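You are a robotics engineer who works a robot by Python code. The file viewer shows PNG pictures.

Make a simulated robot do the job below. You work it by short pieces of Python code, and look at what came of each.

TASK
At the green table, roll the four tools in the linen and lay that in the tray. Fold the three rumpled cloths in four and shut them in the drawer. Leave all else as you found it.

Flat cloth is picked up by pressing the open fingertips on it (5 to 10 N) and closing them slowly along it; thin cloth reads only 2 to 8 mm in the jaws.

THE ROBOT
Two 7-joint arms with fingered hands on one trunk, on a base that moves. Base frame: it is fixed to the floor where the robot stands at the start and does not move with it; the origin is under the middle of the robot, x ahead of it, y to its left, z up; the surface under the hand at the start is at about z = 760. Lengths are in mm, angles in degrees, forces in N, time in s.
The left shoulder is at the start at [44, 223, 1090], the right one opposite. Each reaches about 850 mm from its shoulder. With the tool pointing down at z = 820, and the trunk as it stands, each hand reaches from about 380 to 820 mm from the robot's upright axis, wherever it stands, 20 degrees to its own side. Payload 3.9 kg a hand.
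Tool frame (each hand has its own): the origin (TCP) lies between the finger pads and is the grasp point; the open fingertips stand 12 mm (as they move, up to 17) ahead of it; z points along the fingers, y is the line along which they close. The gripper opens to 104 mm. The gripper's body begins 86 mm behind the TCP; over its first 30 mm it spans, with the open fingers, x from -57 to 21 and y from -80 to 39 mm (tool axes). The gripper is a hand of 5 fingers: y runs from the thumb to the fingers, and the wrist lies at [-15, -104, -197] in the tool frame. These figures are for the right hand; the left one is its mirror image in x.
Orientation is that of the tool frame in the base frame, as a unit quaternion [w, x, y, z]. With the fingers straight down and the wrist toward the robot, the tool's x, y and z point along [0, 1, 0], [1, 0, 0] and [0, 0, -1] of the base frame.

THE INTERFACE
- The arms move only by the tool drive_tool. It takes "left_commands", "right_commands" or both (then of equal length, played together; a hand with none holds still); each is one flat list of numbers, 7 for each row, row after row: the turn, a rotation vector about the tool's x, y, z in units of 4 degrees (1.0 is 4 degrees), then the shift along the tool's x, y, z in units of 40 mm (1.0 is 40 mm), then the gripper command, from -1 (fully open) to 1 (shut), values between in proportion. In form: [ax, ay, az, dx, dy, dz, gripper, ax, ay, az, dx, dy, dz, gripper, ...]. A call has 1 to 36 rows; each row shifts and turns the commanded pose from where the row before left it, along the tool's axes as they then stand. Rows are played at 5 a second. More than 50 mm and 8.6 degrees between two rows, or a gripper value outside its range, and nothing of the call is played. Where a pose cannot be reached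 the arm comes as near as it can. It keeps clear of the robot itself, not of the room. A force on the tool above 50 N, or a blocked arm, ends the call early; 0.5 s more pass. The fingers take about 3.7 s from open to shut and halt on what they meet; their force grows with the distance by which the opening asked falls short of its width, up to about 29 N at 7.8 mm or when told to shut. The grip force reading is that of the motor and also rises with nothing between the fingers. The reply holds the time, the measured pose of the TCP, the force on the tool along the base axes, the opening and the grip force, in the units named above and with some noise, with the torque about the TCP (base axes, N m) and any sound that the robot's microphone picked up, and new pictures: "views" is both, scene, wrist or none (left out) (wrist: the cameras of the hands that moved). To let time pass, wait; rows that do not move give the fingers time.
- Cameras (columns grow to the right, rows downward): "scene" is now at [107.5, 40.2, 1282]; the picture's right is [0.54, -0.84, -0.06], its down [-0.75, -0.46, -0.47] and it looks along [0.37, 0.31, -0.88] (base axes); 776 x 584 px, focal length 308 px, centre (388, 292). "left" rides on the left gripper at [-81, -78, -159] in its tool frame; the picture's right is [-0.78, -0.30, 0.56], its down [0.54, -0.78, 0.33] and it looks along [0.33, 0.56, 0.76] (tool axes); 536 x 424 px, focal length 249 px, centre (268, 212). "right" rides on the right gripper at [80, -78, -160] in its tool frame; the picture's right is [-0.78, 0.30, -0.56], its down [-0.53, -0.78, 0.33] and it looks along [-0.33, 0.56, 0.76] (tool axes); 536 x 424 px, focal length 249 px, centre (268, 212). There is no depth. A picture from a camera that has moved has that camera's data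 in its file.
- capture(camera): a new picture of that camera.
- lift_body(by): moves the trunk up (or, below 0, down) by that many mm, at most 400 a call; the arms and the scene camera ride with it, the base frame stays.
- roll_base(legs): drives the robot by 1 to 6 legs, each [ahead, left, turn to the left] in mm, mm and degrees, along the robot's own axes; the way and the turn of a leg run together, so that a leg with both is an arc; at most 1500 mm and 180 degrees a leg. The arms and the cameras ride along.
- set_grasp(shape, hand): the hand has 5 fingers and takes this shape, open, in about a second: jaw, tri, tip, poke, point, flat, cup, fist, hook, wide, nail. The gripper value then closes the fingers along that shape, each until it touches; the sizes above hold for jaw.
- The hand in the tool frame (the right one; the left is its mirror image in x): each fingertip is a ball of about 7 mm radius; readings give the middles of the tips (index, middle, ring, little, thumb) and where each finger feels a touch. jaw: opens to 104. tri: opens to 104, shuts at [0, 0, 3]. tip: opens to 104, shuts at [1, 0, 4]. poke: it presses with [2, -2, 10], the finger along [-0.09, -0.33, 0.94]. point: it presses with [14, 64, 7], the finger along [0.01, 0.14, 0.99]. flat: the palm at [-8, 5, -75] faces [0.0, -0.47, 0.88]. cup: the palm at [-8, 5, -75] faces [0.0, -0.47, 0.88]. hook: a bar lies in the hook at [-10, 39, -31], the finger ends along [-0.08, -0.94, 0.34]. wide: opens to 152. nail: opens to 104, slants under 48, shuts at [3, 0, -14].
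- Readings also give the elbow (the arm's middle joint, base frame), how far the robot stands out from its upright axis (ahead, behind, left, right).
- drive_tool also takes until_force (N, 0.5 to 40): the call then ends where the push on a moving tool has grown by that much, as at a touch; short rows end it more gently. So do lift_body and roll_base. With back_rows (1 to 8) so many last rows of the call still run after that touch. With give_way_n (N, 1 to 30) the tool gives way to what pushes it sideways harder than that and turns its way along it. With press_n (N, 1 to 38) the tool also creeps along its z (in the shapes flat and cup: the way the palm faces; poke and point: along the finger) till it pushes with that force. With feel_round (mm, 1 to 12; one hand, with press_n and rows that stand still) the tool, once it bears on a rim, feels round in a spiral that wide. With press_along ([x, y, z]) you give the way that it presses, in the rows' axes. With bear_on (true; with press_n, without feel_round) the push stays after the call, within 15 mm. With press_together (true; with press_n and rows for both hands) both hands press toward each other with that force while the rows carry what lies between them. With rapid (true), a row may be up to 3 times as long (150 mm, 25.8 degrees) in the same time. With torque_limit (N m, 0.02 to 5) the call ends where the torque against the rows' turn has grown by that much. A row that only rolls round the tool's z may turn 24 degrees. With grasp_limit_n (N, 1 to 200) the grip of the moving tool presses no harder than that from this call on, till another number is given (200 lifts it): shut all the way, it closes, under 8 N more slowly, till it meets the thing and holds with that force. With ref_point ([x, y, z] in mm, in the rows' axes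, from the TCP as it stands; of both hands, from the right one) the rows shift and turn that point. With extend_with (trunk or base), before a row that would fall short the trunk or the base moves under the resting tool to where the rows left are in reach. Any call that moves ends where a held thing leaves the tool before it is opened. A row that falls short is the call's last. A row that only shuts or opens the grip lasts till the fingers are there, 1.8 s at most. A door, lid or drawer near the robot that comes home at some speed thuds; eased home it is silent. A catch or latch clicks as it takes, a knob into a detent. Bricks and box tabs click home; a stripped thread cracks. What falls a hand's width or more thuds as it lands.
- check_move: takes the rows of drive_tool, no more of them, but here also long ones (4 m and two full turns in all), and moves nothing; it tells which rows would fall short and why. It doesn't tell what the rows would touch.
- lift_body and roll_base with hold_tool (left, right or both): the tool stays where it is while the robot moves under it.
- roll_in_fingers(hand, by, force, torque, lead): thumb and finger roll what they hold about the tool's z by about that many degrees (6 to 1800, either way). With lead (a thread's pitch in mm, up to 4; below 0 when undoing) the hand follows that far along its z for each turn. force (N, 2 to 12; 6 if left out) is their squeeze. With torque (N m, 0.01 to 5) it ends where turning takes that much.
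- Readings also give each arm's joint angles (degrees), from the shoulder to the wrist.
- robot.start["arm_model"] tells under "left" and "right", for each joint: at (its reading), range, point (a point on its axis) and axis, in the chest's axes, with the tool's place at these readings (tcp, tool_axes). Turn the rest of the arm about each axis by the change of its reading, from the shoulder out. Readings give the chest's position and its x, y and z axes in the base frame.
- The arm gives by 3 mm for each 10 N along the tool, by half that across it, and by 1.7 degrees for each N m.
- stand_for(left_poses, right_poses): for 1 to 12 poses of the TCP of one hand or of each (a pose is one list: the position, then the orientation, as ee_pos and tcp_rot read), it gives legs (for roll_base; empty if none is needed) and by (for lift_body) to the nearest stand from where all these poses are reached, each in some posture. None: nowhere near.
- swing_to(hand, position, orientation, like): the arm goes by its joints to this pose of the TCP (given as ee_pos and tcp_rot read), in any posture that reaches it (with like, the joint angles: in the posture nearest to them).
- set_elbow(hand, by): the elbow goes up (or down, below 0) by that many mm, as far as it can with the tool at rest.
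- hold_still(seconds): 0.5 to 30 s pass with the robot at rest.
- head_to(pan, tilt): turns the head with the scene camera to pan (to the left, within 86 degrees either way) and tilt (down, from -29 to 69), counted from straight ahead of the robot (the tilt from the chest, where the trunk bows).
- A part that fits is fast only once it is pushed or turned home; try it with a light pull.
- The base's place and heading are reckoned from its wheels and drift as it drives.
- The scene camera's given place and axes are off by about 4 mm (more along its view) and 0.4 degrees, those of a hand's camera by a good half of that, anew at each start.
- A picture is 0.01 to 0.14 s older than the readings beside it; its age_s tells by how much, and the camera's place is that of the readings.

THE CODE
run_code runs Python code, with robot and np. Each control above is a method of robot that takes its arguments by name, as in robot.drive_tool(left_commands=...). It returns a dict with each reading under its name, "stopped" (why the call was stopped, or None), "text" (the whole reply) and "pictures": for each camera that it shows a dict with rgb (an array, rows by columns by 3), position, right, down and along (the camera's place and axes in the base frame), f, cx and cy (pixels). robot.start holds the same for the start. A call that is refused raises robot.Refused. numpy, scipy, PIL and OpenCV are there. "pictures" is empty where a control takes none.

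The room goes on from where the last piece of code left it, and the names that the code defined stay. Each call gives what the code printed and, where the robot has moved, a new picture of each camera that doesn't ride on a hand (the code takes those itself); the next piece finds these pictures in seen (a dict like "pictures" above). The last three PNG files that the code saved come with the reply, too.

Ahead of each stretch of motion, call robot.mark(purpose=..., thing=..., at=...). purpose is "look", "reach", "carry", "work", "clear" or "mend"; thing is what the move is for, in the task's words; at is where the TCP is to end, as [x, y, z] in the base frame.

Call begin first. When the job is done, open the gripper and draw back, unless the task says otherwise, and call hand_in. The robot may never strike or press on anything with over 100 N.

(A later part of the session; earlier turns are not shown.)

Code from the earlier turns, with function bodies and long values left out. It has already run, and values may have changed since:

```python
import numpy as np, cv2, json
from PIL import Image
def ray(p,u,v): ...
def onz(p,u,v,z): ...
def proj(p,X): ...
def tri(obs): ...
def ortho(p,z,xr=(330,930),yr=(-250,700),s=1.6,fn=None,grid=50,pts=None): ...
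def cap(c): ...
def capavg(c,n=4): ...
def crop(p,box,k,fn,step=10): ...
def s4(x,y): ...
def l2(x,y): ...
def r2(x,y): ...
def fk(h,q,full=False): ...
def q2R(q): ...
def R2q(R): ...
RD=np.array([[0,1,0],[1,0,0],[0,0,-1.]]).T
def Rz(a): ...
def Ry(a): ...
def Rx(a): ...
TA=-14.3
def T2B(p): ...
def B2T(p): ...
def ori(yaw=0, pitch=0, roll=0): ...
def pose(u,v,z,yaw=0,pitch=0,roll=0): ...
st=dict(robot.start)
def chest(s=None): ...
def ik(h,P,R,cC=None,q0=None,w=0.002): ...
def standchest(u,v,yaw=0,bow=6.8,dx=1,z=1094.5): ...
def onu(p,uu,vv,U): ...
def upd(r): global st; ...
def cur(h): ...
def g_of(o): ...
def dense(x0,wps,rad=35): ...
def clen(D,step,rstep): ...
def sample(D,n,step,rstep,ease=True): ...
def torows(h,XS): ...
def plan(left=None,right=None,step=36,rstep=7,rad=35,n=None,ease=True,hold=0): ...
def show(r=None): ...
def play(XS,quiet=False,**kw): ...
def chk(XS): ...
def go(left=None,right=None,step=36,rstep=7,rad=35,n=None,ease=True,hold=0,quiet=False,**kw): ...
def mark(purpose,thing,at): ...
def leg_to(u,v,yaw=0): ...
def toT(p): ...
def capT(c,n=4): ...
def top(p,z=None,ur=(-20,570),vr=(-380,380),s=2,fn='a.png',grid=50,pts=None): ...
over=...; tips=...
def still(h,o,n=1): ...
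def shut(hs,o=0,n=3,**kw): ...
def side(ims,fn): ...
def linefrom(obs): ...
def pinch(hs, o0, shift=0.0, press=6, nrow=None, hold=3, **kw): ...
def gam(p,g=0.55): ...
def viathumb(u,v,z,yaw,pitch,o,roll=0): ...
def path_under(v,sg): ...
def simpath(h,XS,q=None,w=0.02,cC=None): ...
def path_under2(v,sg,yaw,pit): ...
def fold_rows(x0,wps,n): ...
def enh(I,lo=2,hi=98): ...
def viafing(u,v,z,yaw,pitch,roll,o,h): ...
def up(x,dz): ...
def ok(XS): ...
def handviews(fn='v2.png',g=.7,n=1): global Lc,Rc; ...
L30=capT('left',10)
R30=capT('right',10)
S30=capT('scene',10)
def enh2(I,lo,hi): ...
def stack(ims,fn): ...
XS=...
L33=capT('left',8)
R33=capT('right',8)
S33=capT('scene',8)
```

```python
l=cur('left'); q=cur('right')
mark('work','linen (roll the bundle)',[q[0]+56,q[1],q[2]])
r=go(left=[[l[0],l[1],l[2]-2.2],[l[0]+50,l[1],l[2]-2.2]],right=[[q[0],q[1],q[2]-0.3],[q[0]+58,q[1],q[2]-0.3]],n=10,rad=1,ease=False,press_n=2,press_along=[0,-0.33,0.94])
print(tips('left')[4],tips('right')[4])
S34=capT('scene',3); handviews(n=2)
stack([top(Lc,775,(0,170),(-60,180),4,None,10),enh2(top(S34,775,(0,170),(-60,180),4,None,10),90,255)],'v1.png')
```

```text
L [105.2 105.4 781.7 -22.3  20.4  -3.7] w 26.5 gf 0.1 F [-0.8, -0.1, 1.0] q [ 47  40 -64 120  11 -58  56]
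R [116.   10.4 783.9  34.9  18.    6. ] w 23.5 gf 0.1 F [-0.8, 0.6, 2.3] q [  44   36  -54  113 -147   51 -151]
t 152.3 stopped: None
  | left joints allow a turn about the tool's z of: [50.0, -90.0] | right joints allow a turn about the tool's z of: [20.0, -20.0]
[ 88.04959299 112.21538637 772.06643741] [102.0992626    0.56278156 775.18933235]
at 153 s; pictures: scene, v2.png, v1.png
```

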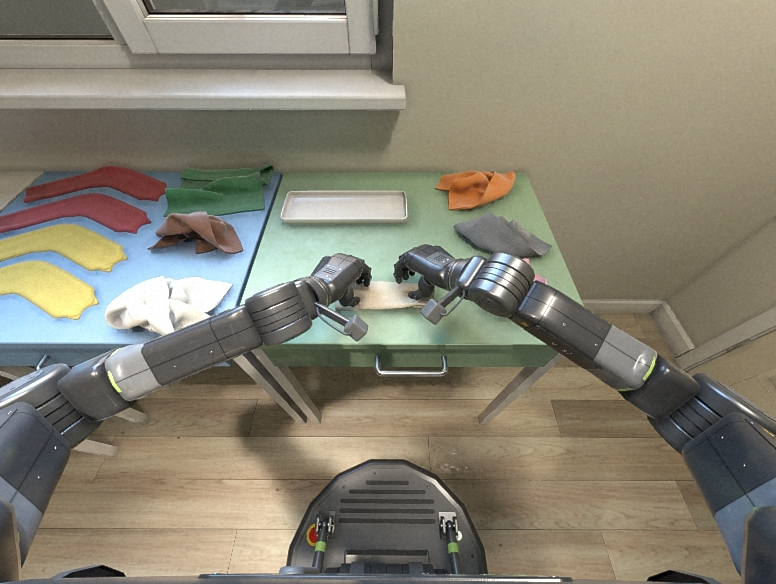

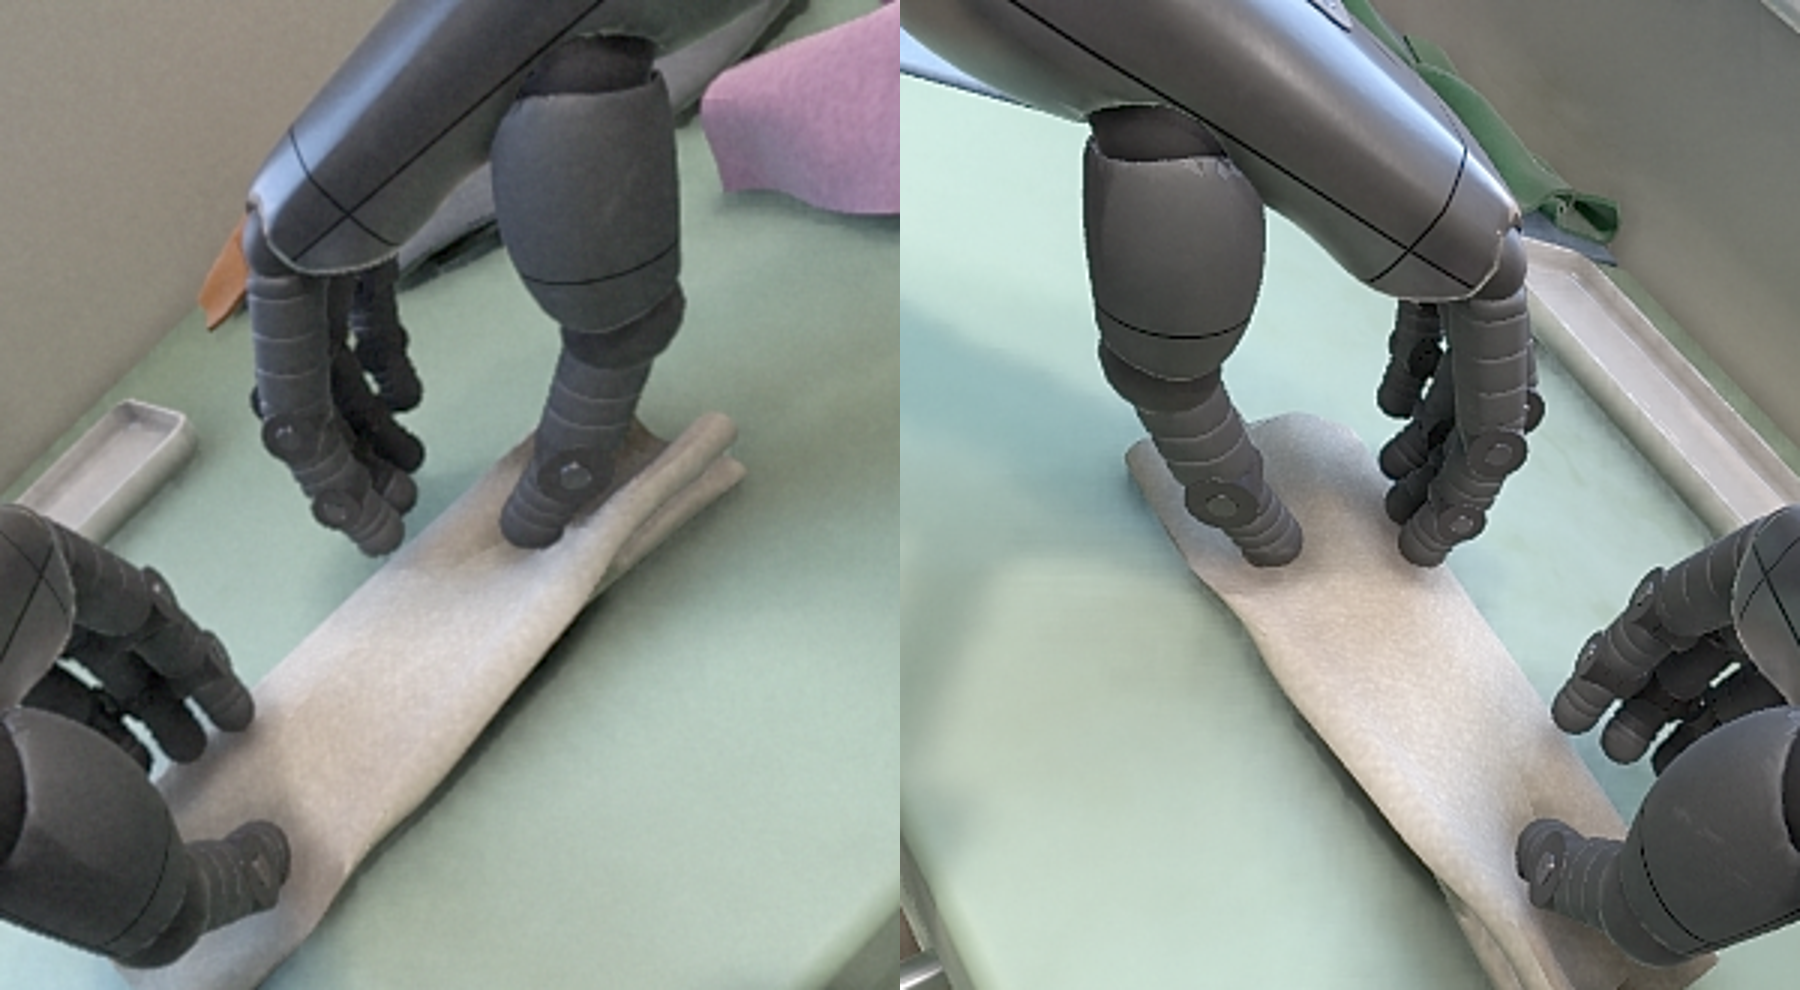

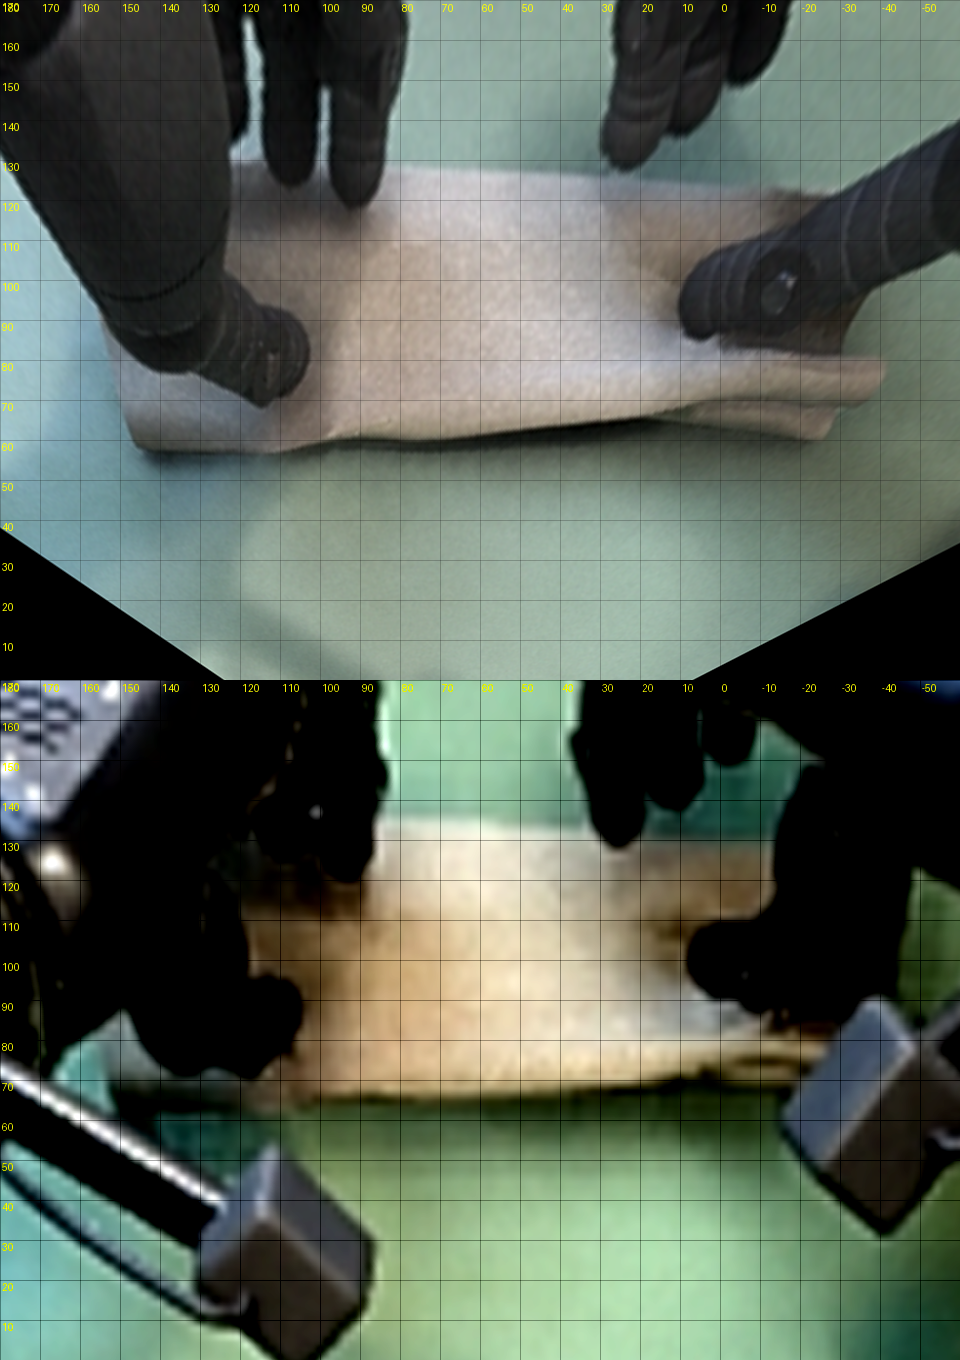

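```python
mark('mend','linen (unfold the doubled end)',viathumb(108,-23,795,0,-3,8,8))
tl=tips('left')[4]; tr=tips('right')[4]
XS=plan(left=[viathumb(tl[0],tl[1],793,-20,18,22,-4),viathumb(101,137,797,0,-3,8,-8)],
        right=[viathumb(tr[0],tr[1],793,33,17,22,6),viathumb(106,-23,797,0,-3,8,8)],step=16,rstep=6,rad=8)
if ok(XS):
    play(XS)
    L35=capT('left',6); R35=capT('right',6); S35=capT('scene',4)
    stack([enh2(top(L35,773,(40,170),(-60,180),5,None,10),60,240),enh2(top(R35,773,(40,170),(-60,180),5,None,10),60,240)],'v1.png')
    side([over(gam(L35,.75),[],None,3,(220,40,520,330)),over(gam(R35,.75),[],None,3,(16,40,316,330))],'v2.png')
```

```text
L [112.6 137.2 799.1  -0.1  -3.1  -8.2] w 8.4 gf 0.1 F [-0.4, 0.0, -0.1] q [ 55  33 -56 113  33 -87  64]
R [117.8 -23.5 798.2  -0.1  -3.1   8.2] w 8.6 gf 0.2 F [-0.1, 0.2, -0.4] q [  50   26  -49  111 -153   91 -122]
t 155.4 stopped: None
  | left joints allow a turn about the tool's z of: [220.0, -110.0] | right joints allow a turn about the tool's z of: [300.0, -50.0]
at 155 s; pictures: scene, v1.png, v2.png
```

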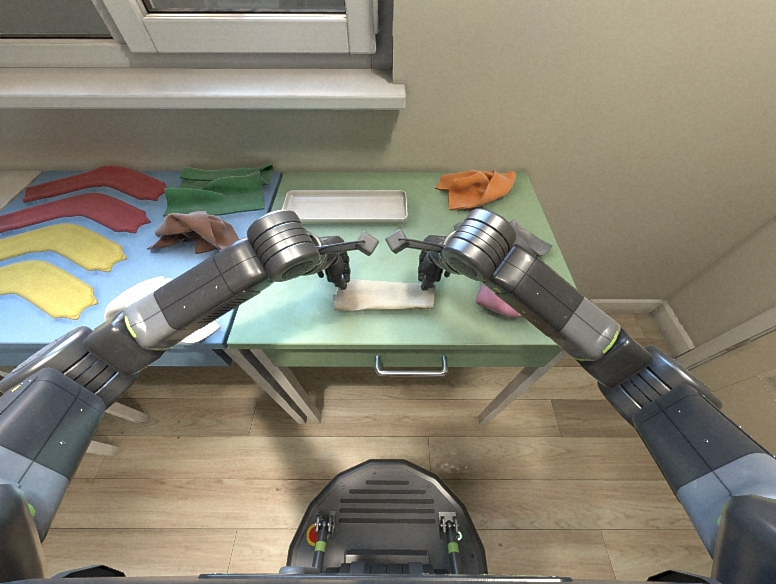

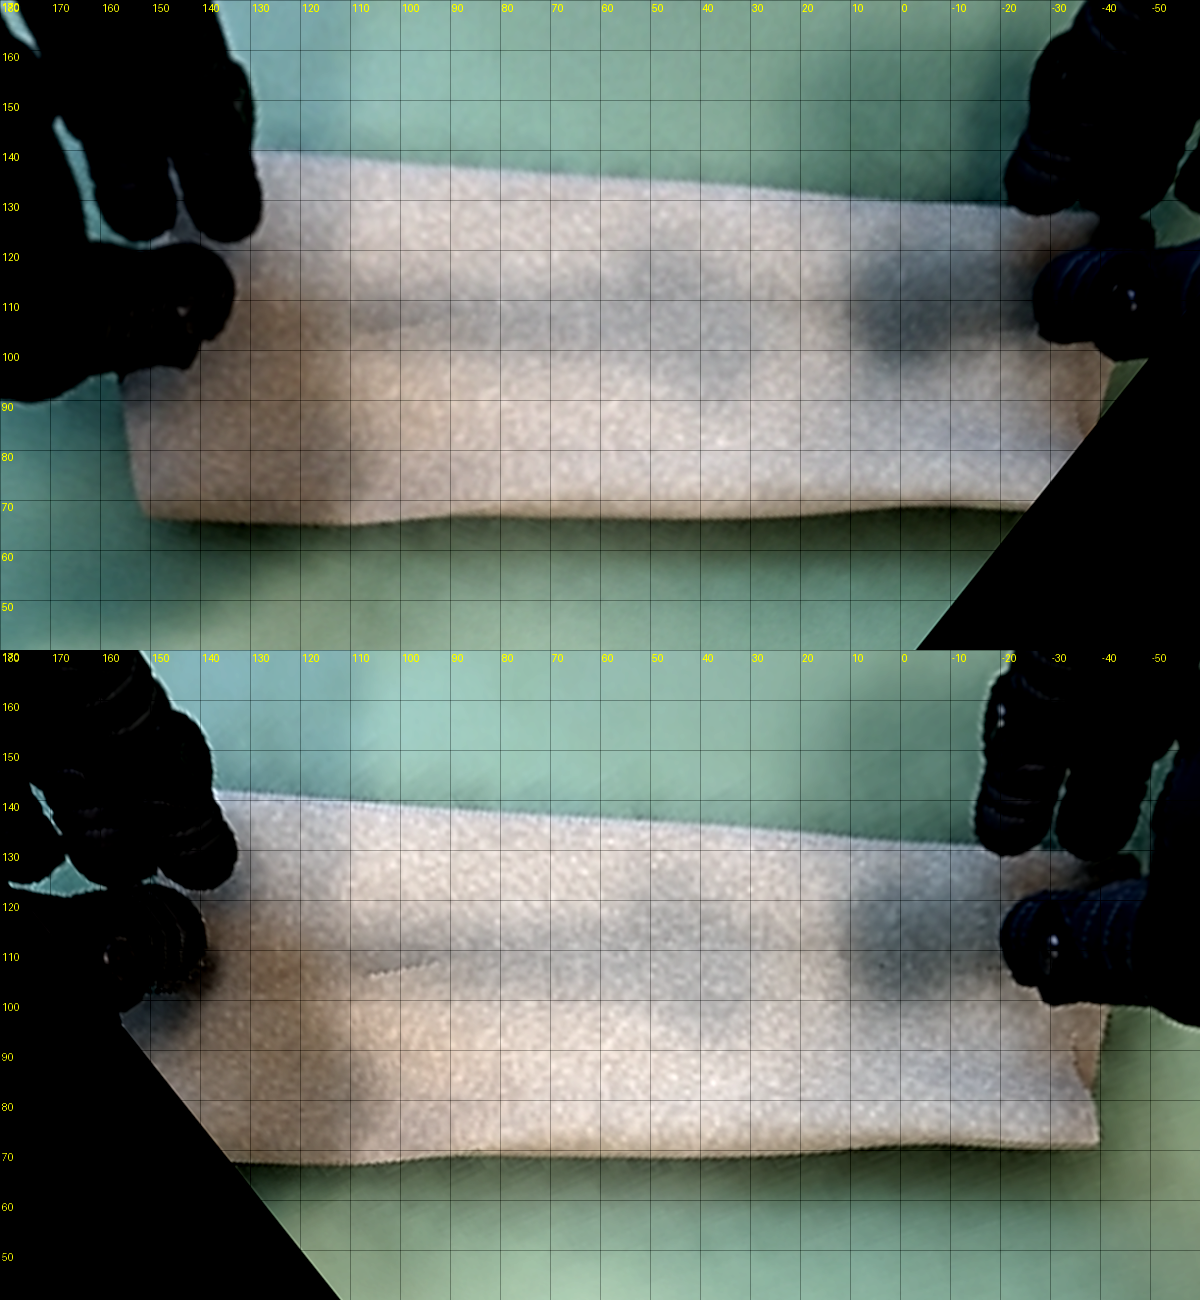

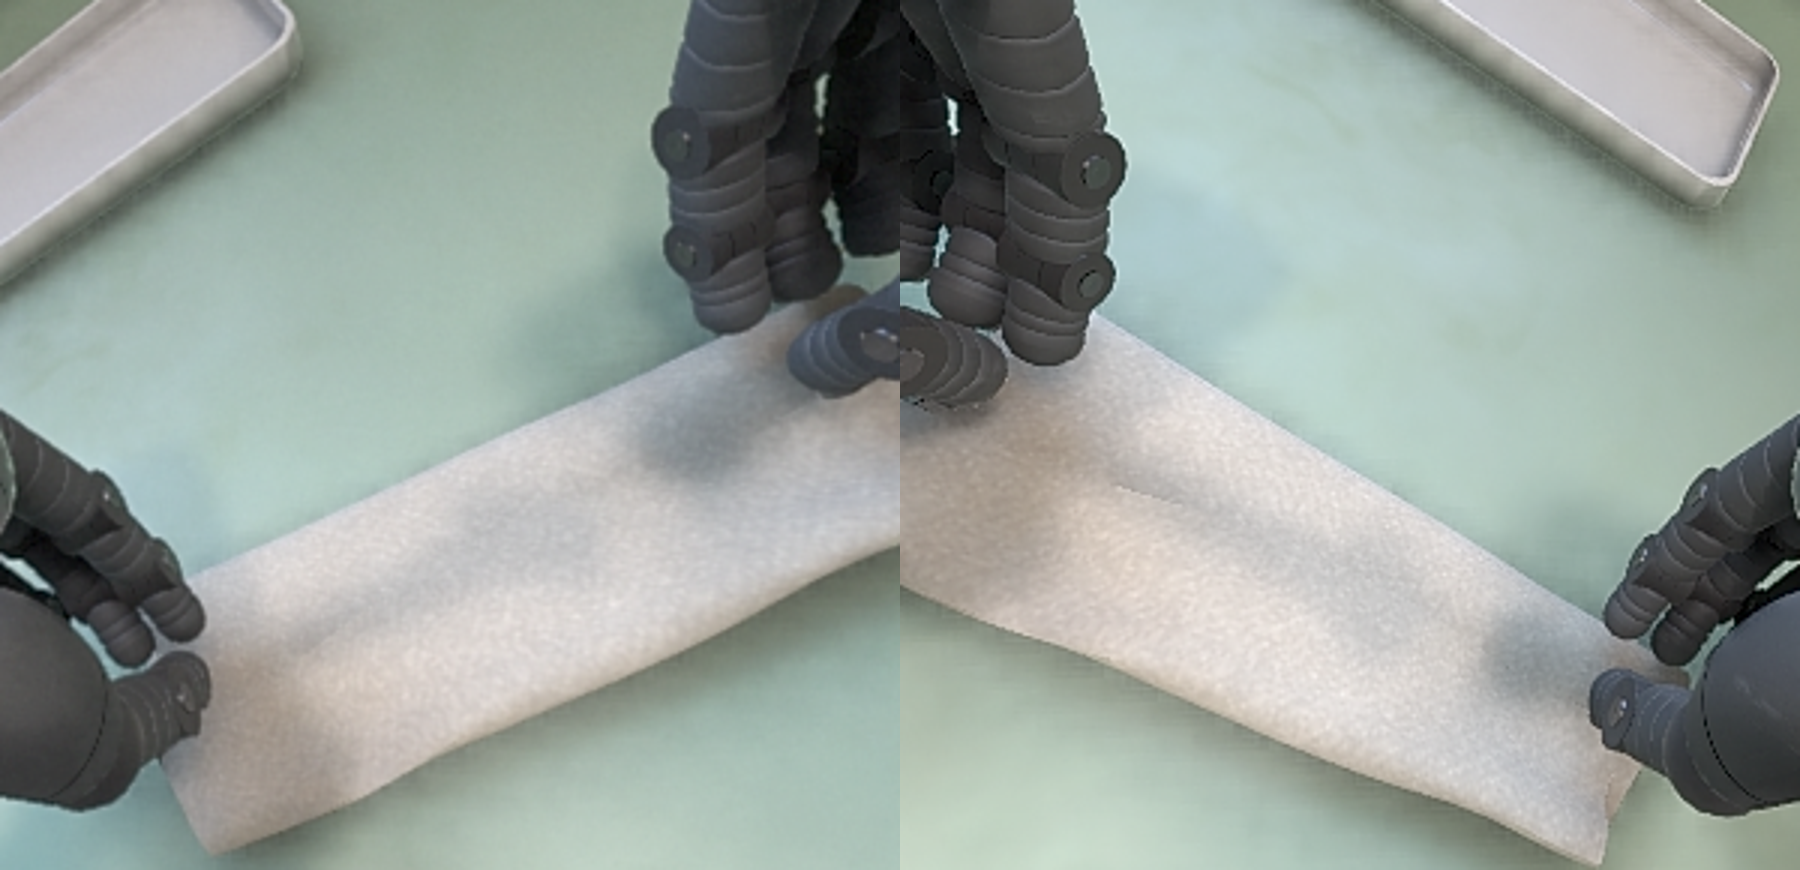

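```python
mark('mend','linen (unfold the doubled end)',viathumb(99,-24,772,0,-0.5,8,8))
XS=plan(left=[viathumb(91,138,786,0,-0.5,18,-8),viathumb(91,138,773,0,-0.5,18,-8)],
        right=[viathumb(99,-24,786,0,-0.5,8,8),viathumb(99,-24,773,0,-0.5,8,8)],n=5,rad=4)
if ok(XS):
    play(XS)
    r=robot.drive_tool(left_commands=still('left',18,4),right_commands=still('right',8,4),press_n=6); upd(r); show(r)
    print(r.get('left_touch'),r.get('right_touch'),st['left_moment'],st['right_moment'])
    print(tips('left').round(1),tips('right').round(1))
    L36=capT('left',2); R36=capT('right',2)
    side([over(gam(L36,.75),[],None,3,(220,40,520,330)),over(gam(R36,.75),[],None,3,(16,40,316,330))],'v2.png')
```

```text
L [107.1 138.4 776.5  -0.1  -0.6  -8.2] w 18.9 gf 0.0 F [-0.2, -0.2, 1.5] q [ 53  34 -59 114  28 -83  66]
R [110.7 -24.  776.7  -0.1  -0.3   8.2] w 8.1 gf 0.1 F [0.1, -0.1, 2.0] q [  46   27  -51  113 -158   87 -120]
t 156.7 stopped: None
  | left joints allow a turn about the tool's z of: [220.0, -110.0] | right joints allow a turn about the tool's z of: [300.0, -50.0]
L [107.9 138.4 774.8  -0.1  -0.4  -8.2] w 19.4 gf 0.1 F [-0.4, 0.8, 4.9] q [ 52  34 -59 114  28 -82  66]
R [111.1 -24.2 775.4  -0.1  -0.1   8.2] w 8.4 gf 0.0 F [0.0, -0.8, 5.7] q [  46   27  -51  113 -158   87 -120]
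t 157.8 stopped: None
  | left joints allow a turn about the tool's z of: [220.0, -110.0] | right joints allow a turn about the tool's z of: [300.0, -50.0]
None None [-0.06, -0.09, 0.02] [0.01, -0.12, -0.01]
[[124.2 132.2 771.4]
 [123.9 149.1 769.3]
 [125.  165.5 770.1]
 [125.5 182.9 780.2]
 [ 91.8 137.7 771.7]] [[120.9 -18.  772. ]
 [121.6 -34.4 769.6]
 [123.5 -51.3 771.3]
 [125.3 -67.6 781. ]
 [ 99.1 -24.8 772.6]]
at 158 s; pictures: scene, v2.png
```

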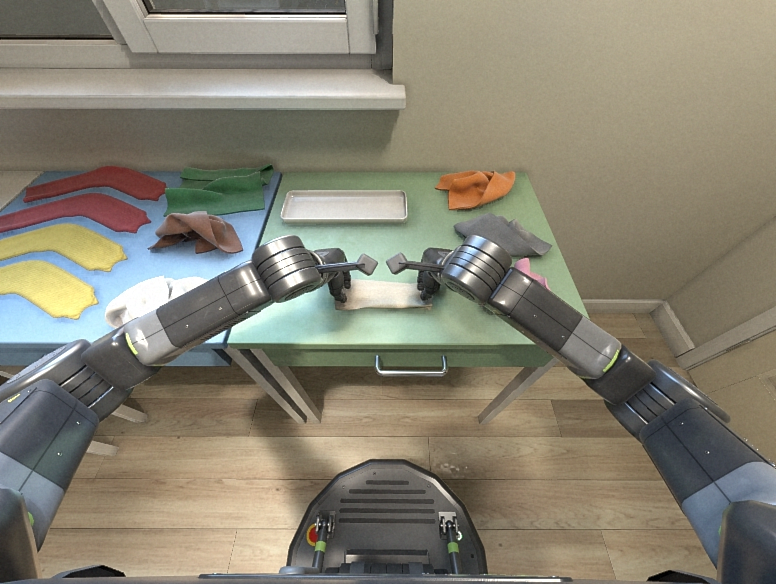

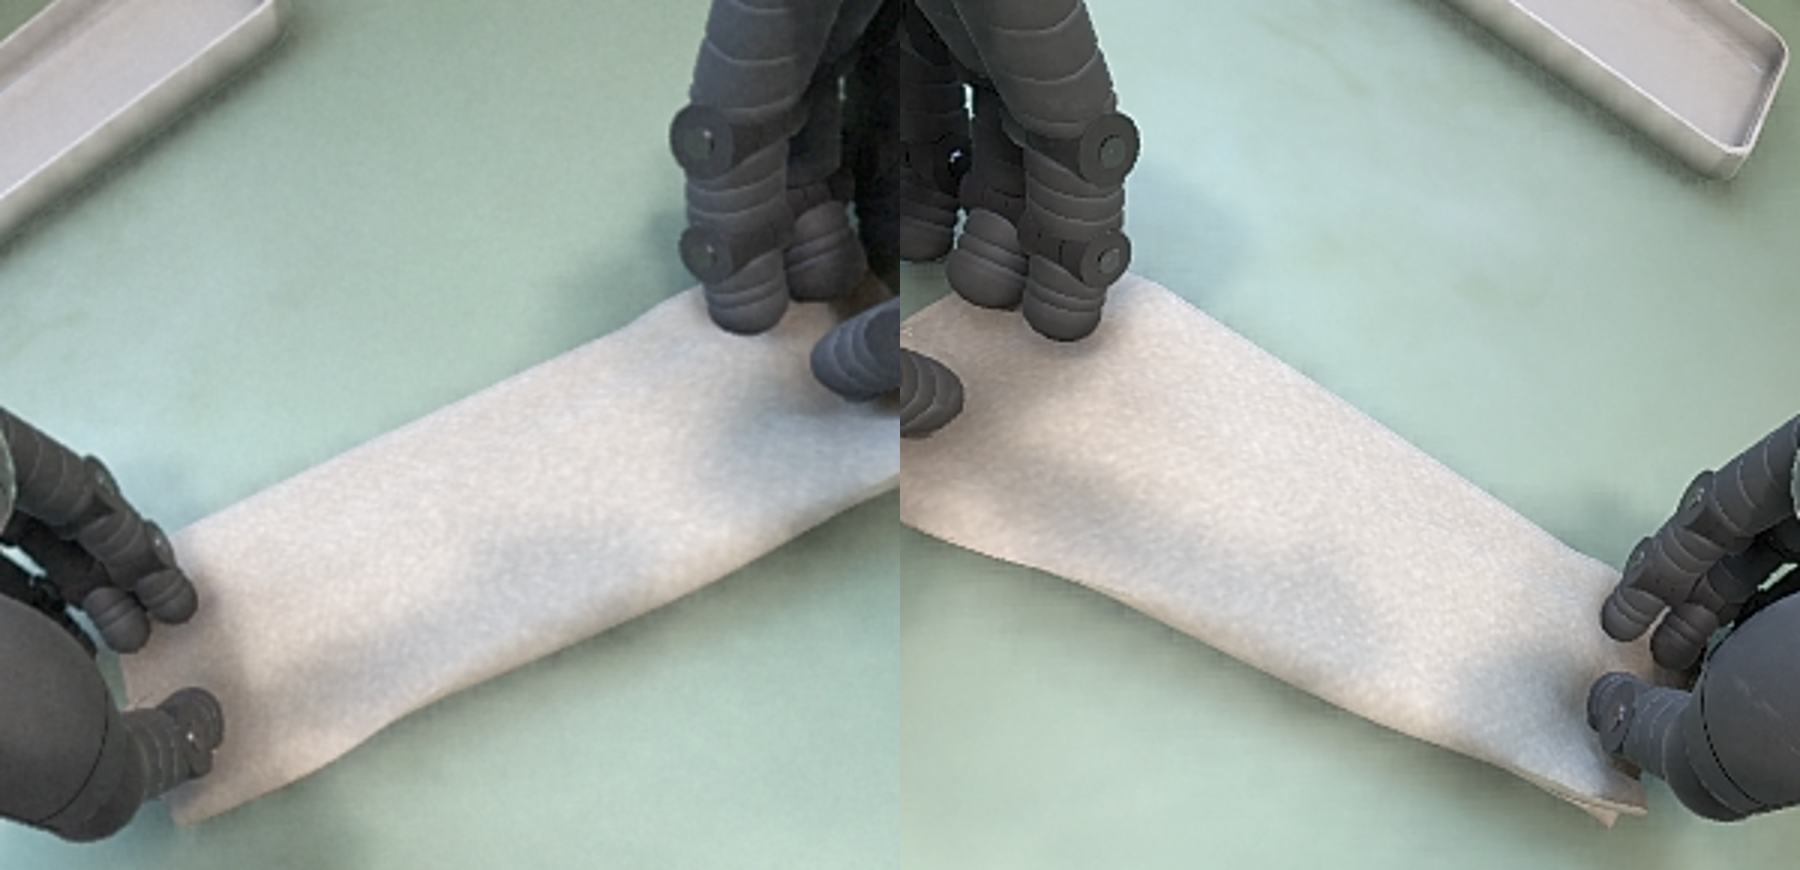

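```python
def Rt(x): return Rz(x[3])@Ry(-x[4])@Rx(x[5])@RD
def midtip(h,x): return np.array(x[:3])+Rt(x)@np.array([11 if h=='left' else -11,x[6]/2+7,3.5])
def viamid(h,P,yaw,pitch,roll,o):
    x=[0,0,0,yaw,pitch,roll,o]; return list(np.array(P)-midtip(h,x))+x[3:]
ML=midtip('left',cur('left')); MR=midtip('right',cur('right'))
mark('mend','linen (unfold the doubled end)',viamid('right',MR,0,1.5,8,34))
XS=plan(left=[viamid('left',ML,0,1.6,-8,18),viamid('left',ML,0,1.4,-8,42)],right=[viamid('right',MR,0,2.6,8,8),viamid('right',MR,0,1.8,8,34)],n=9,rad=0.5,ease=False)
print(XS['left'].round(1))
r=play(XS,press_n=7); print(r.get('left_touch'),r.get('right_touch'),st['left_moment'],st['right_moment'])
print(tips('left')[[1,4]].round(1),tips('right')[[1,4]].round(1))
L37=capT('left',3); R37=capT('right',3)
stack([enh2(top(L37,768,(10,160),(-60,180),5,None,10),60,240),enh2(top(R37,768,(10,160),(-60,180),5,None,10),60,240)],'v1.png')
```

```text
[[107.8 138.4 774.7  -0.    0.   -8.2  18. ]
 [107.8 138.4 774.5  -0.    0.5  -8.1  18. ]
 [107.7 138.4 774.4  -0.    1.   -8.1  18. ]
 [107.7 138.4 774.2  -0.    1.5  -8.   18. ]
 [105.6 138.4 774.1   0.    1.6  -8.   22.2]
 [103.1 138.4 774.1   0.    1.5  -8.   27.1]
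 [100.7 138.4 774.    0.    1.5  -8.   32.1]
 [ 98.2 138.4 774.    0.    1.4  -8.   37. ]
 [ 95.7 138.4 774.    0.    1.4  -8.   42. ]]
L [ 96.4 137.8 772.9   0.3   2.   -8.1] w 43.5 gf 9.7 F [1.0, 0.2, 5.0] q [ 50  35 -60 118  24 -83  68]
R [ 97.3 -23.5 773.6  -0.    2.    7.9] w 40.8 gf 9.8 F [-0.1, -0.9, 6.0] q [  44   28  -53  116 -161   87 -118]
t 160.3 stopped: None
  | left joints allow a turn about the tool's z of: [230.0, -100.0] | right joints allow a turn about the tool's z of: [300.0, -50.0]
None None [0.0, -0.14, 0.03] [0.03, 0.0, -0.01]
[[126.8 147.6 769.4]
 [ 71.9 136.4 770. ]] [[124.2 -34.2 770. ]
 [ 71.8 -23.2 769.5]]
at 161 s; pictures: scene, v1.png
```

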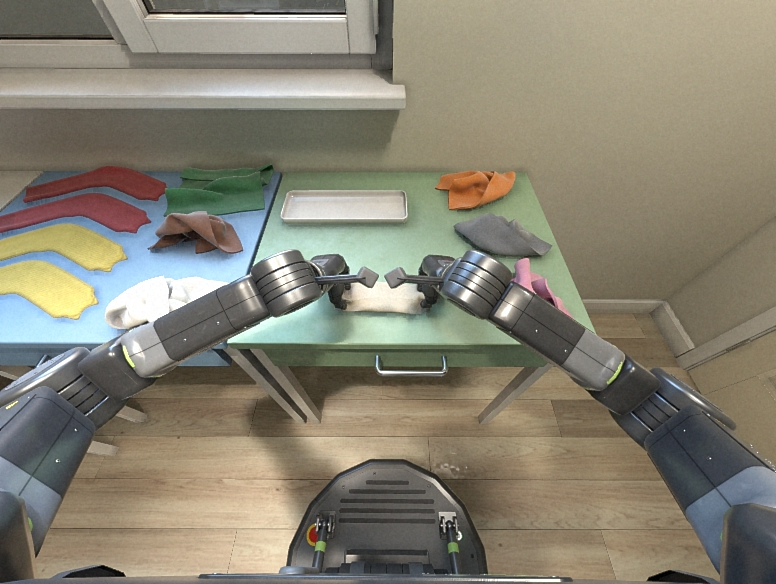

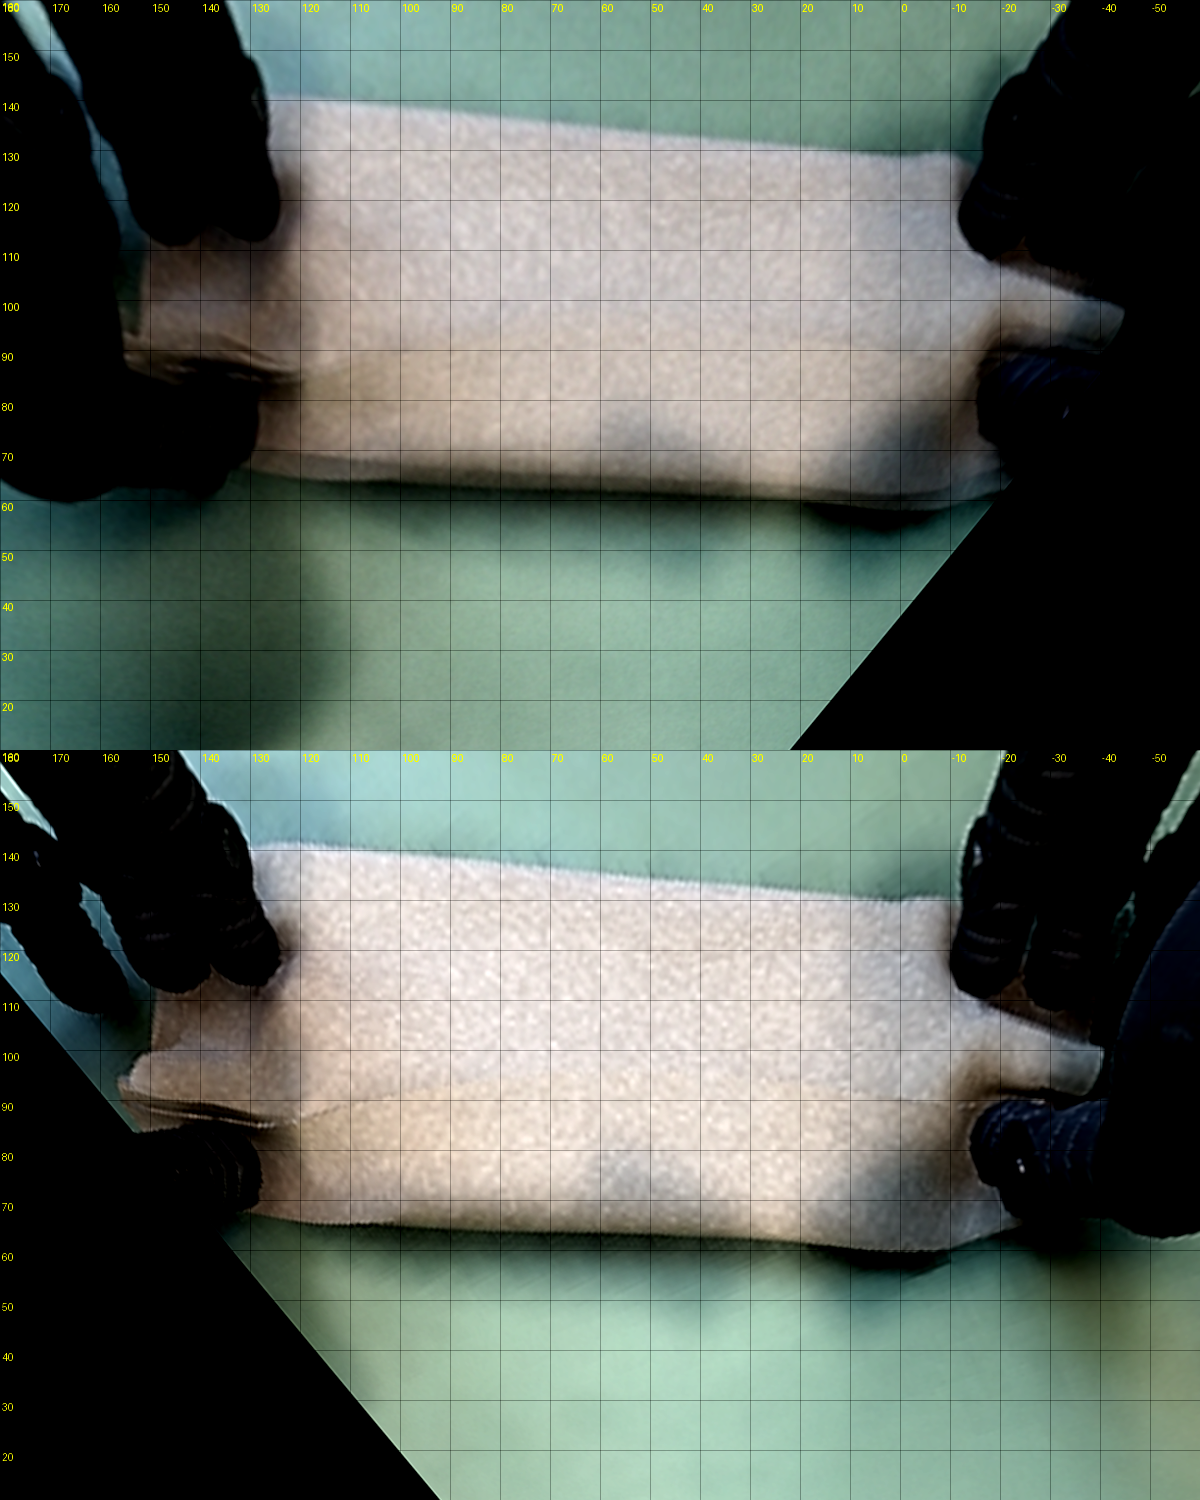

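```python
l=cur('left'); q=cur('right')
ML2=ML.copy(); MR2=MR.copy(); ML2[2]=midtip('left',l)[2]; MR2[2]=midtip('right',q)[2]
mark('mend','linen (unfold the doubled end)',viamid('right',MR2,0,1.2,8,70))
XS=plan(left=[viamid('left',ML2,0,1.4,-8,78)],right=[viamid('right',MR2,0,1.0,8,70)],n=9,rad=0.5,ease=False)
if ok(XS):
    r=play(XS,press_n=5,grasp_limit_n=20); print(r.get('left_touch'),r.get('right_touch'),st['left_moment'],st['right_moment'])
    print(tips('left')[[1,4]].round(1),tips('right')[[1,4]].round(1))
    L38=capT('left',3); R38=capT('right',3)
    stack([enh2(top(L38,768,(0,150),(-60,180),5,None,10),40,240),enh2(top(R38,768,(0,150),(-60,180),5,None,10),40,240)],'v1.png')
    side([over(gam(L38,.75),[],None,3,(220,60,520,380)),over(gam(R38,.75),[],None,3,(16,60,316,380))],'v2.png')
```

```text
L [ 76.8 138.4 772.9   0.2   1.6  -7.6] w 81.3 gf 0.0 F [0.0, -0.4, 5.7] q [ 49  36 -60 121  22 -85  70]
R [ 81.1 -24.2 773.3   0.    1.4   7.9] w 71.0 gf 0.0 F [1.0, -0.3, 6.1] q [  44   29  -53  119 -161   88 -117]
t 163.7 stopped: None
  | left joints allow a turn about the tool's z of: [230.0, -40.0] | right joints allow a turn about the tool's z of: [40.0, -50.0]
None None [0.01, -0.39, 0.04] [-0.14, -0.3, 0.0]
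[[129.2 148.5 768.9]
 [ 29.7 137.8 769.2]] [[125.8 -33.7 770.3]
 [ 37.5 -23.6 770. ]]
at 164 s; pictures: scene, v1.png, v2.png
```

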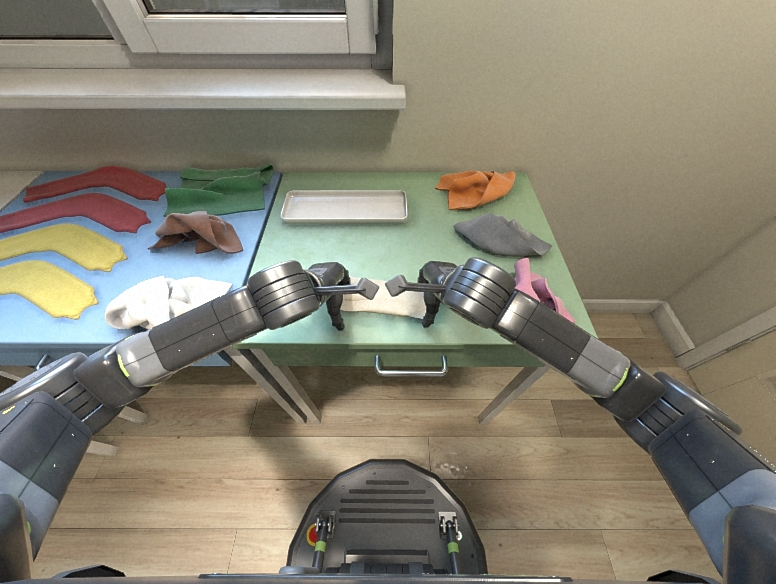

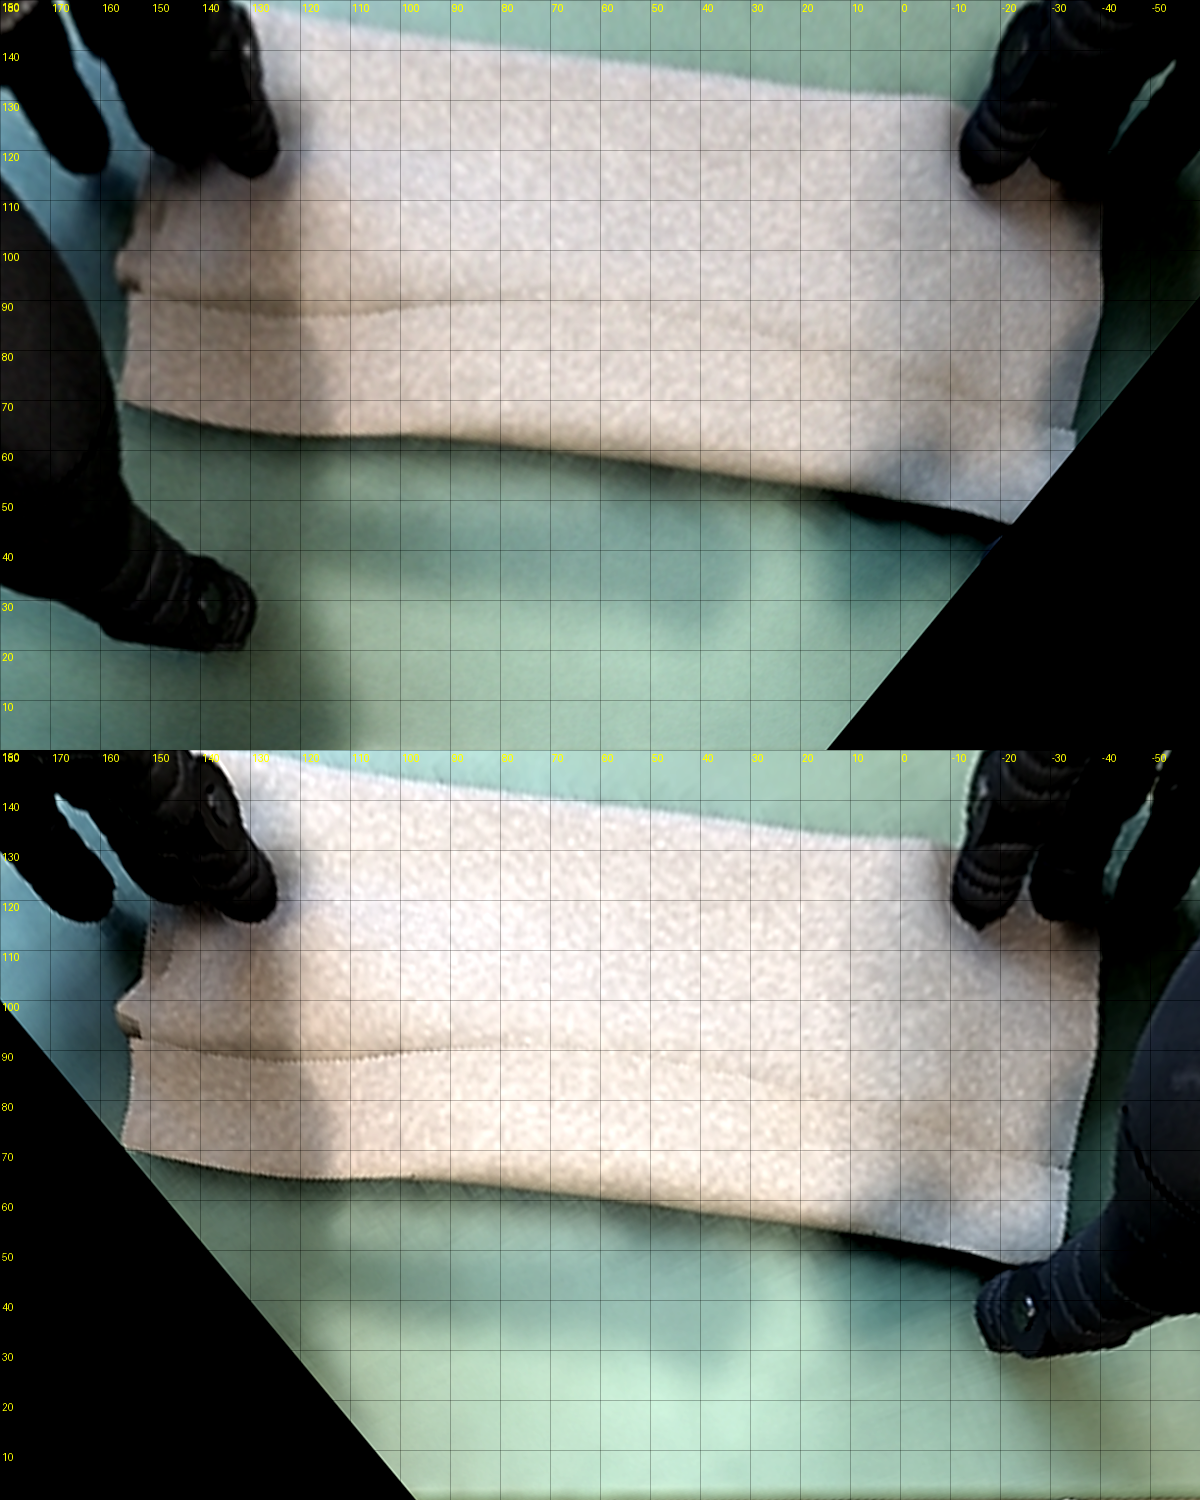

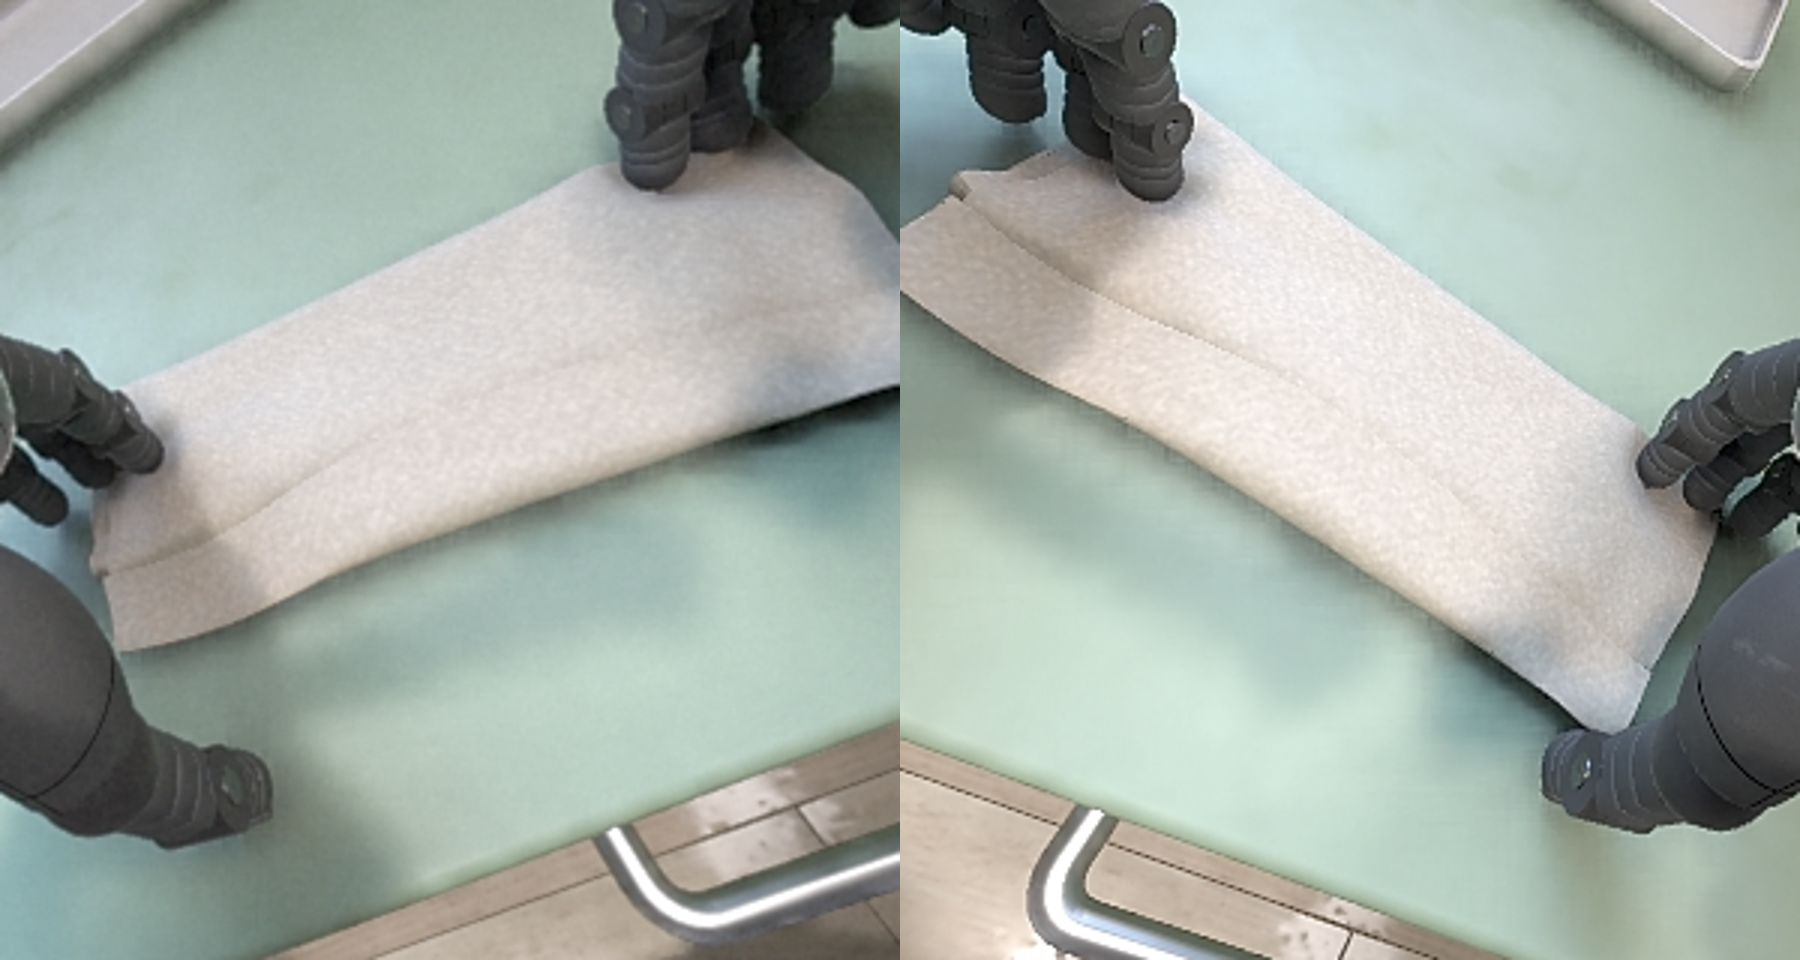

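```python
def Mv(h): m=np.array(st[h+'_moment'])@Rz(TA); return round(float(m[1]),3)
ML2=midtip('left',cur('left')); MR2=midtip('right',cur('right')); ML2[0]+=1.5
print(ML2,MR2)
mark('mend','linen (unfold the doubled end)',viamid('right',MR2,0,3,8,47))
XS=plan(left=[viamid('left',ML2,0,-5,-8,72),viamid('left',ML2,0,-12,-8,30),viamid('left',ML2,0,4.0,-8,30)],
        right=[viamid('right',MR2,0,-5,8,66),viamid('right',MR2,0,-9,8,47),viamid('right',MR2,0,3.0,8,47)],n=14,rad=1,ease=False)
# time the fingers evenly
def bykeys(keys,counts):
    out=[]
    for a,b,n in zip(keys[:-1],keys[1:],counts):
        for i in range(1,n+1): out.append(np.array(a,float)+(np.array(b,float)-np.array(a,float))*i/n)
    return out
KL=bykeys([(1.6,78),(-5,70),(-11,30),(-9,30),(4,30)],[2,8,1,3]); KR=bykeys([(1.4,70),(-5,66),(-8,47),(-7,47),(3,47)],[2,8,1,3])
XS={'left':np.array([viamid('left',ML2,0,p,-8,o) for p,o in KL]),'right':np.array([viamid('right',MR2,0,p,8,o) for p,o in KR])}
if ok(XS):
    r=play(XS,press_n=5)
    r=robot.drive_tool(left_commands=still('left',30,3),right_commands=still('right',47,3),press_n=7); upd(r); show(r)
    print(Mv('left'),Mv('right')); print(tips('left')[[1,4]].round(1),tips('right')[[1,4]].round(1))
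    L39=capT('left',2); R39=capT('right',2)
    side([over(gam(L39,.75),[],None,3,(220,60,520,380)),over(gam(R39,.75),[],None,3,(16,60,316,380))],'v2.png')
```

```text
[124.38162682 148.9851996  769.25294335] [123.20915258 -34.60578376 769.32699858]
L [101.4 138.1 773.9  -0.3   3.4  -8.2] w 30.8 gf 0.1 F [-0.8, 0.6, 6.1] q [ 49  35 -59 117  22 -81  67]
R [ 91.2 -24.3 774.2   0.3   2.7   7.7] w 47.5 gf 0.0 F [-0.8, 0.1, 6.4] q [  45   30  -54  118 -161   87 -117]
t 167.2 stopped: None
  | left joints allow a turn about the tool's z of: [230.0, -100.0] | right joints allow a turn about the tool's z of: [300.0, -50.0]
L [102.8 138.1 772.5  -0.3   3.4  -8.2] w 27.5 gf 2.7 F [-0.3, -0.1, 5.4] q [ 49  35 -59 117  22 -81  67]
R [ 91.8 -24.5 774.    0.3   2.3   7.8] w 47.8 gf 0.1 F [1.0, -0.5, 7.0] q [  45   30  -54  118 -161   87 -117]
t 168.4 stopped: None
  | left joints allow a turn about the tool's z of: [230.0, -100.0] | right joints allow a turn about the tool's z of: [300.0, -50.0]
-0.111 0.095
[[123.3 148.2 769. ]
 [ 86.8 136.5 769.5]] [[124.7 -33.6 770.3]
 [ 61.3 -23.8 769.5]]
at 169 s; pictures: scene, v2.png
```

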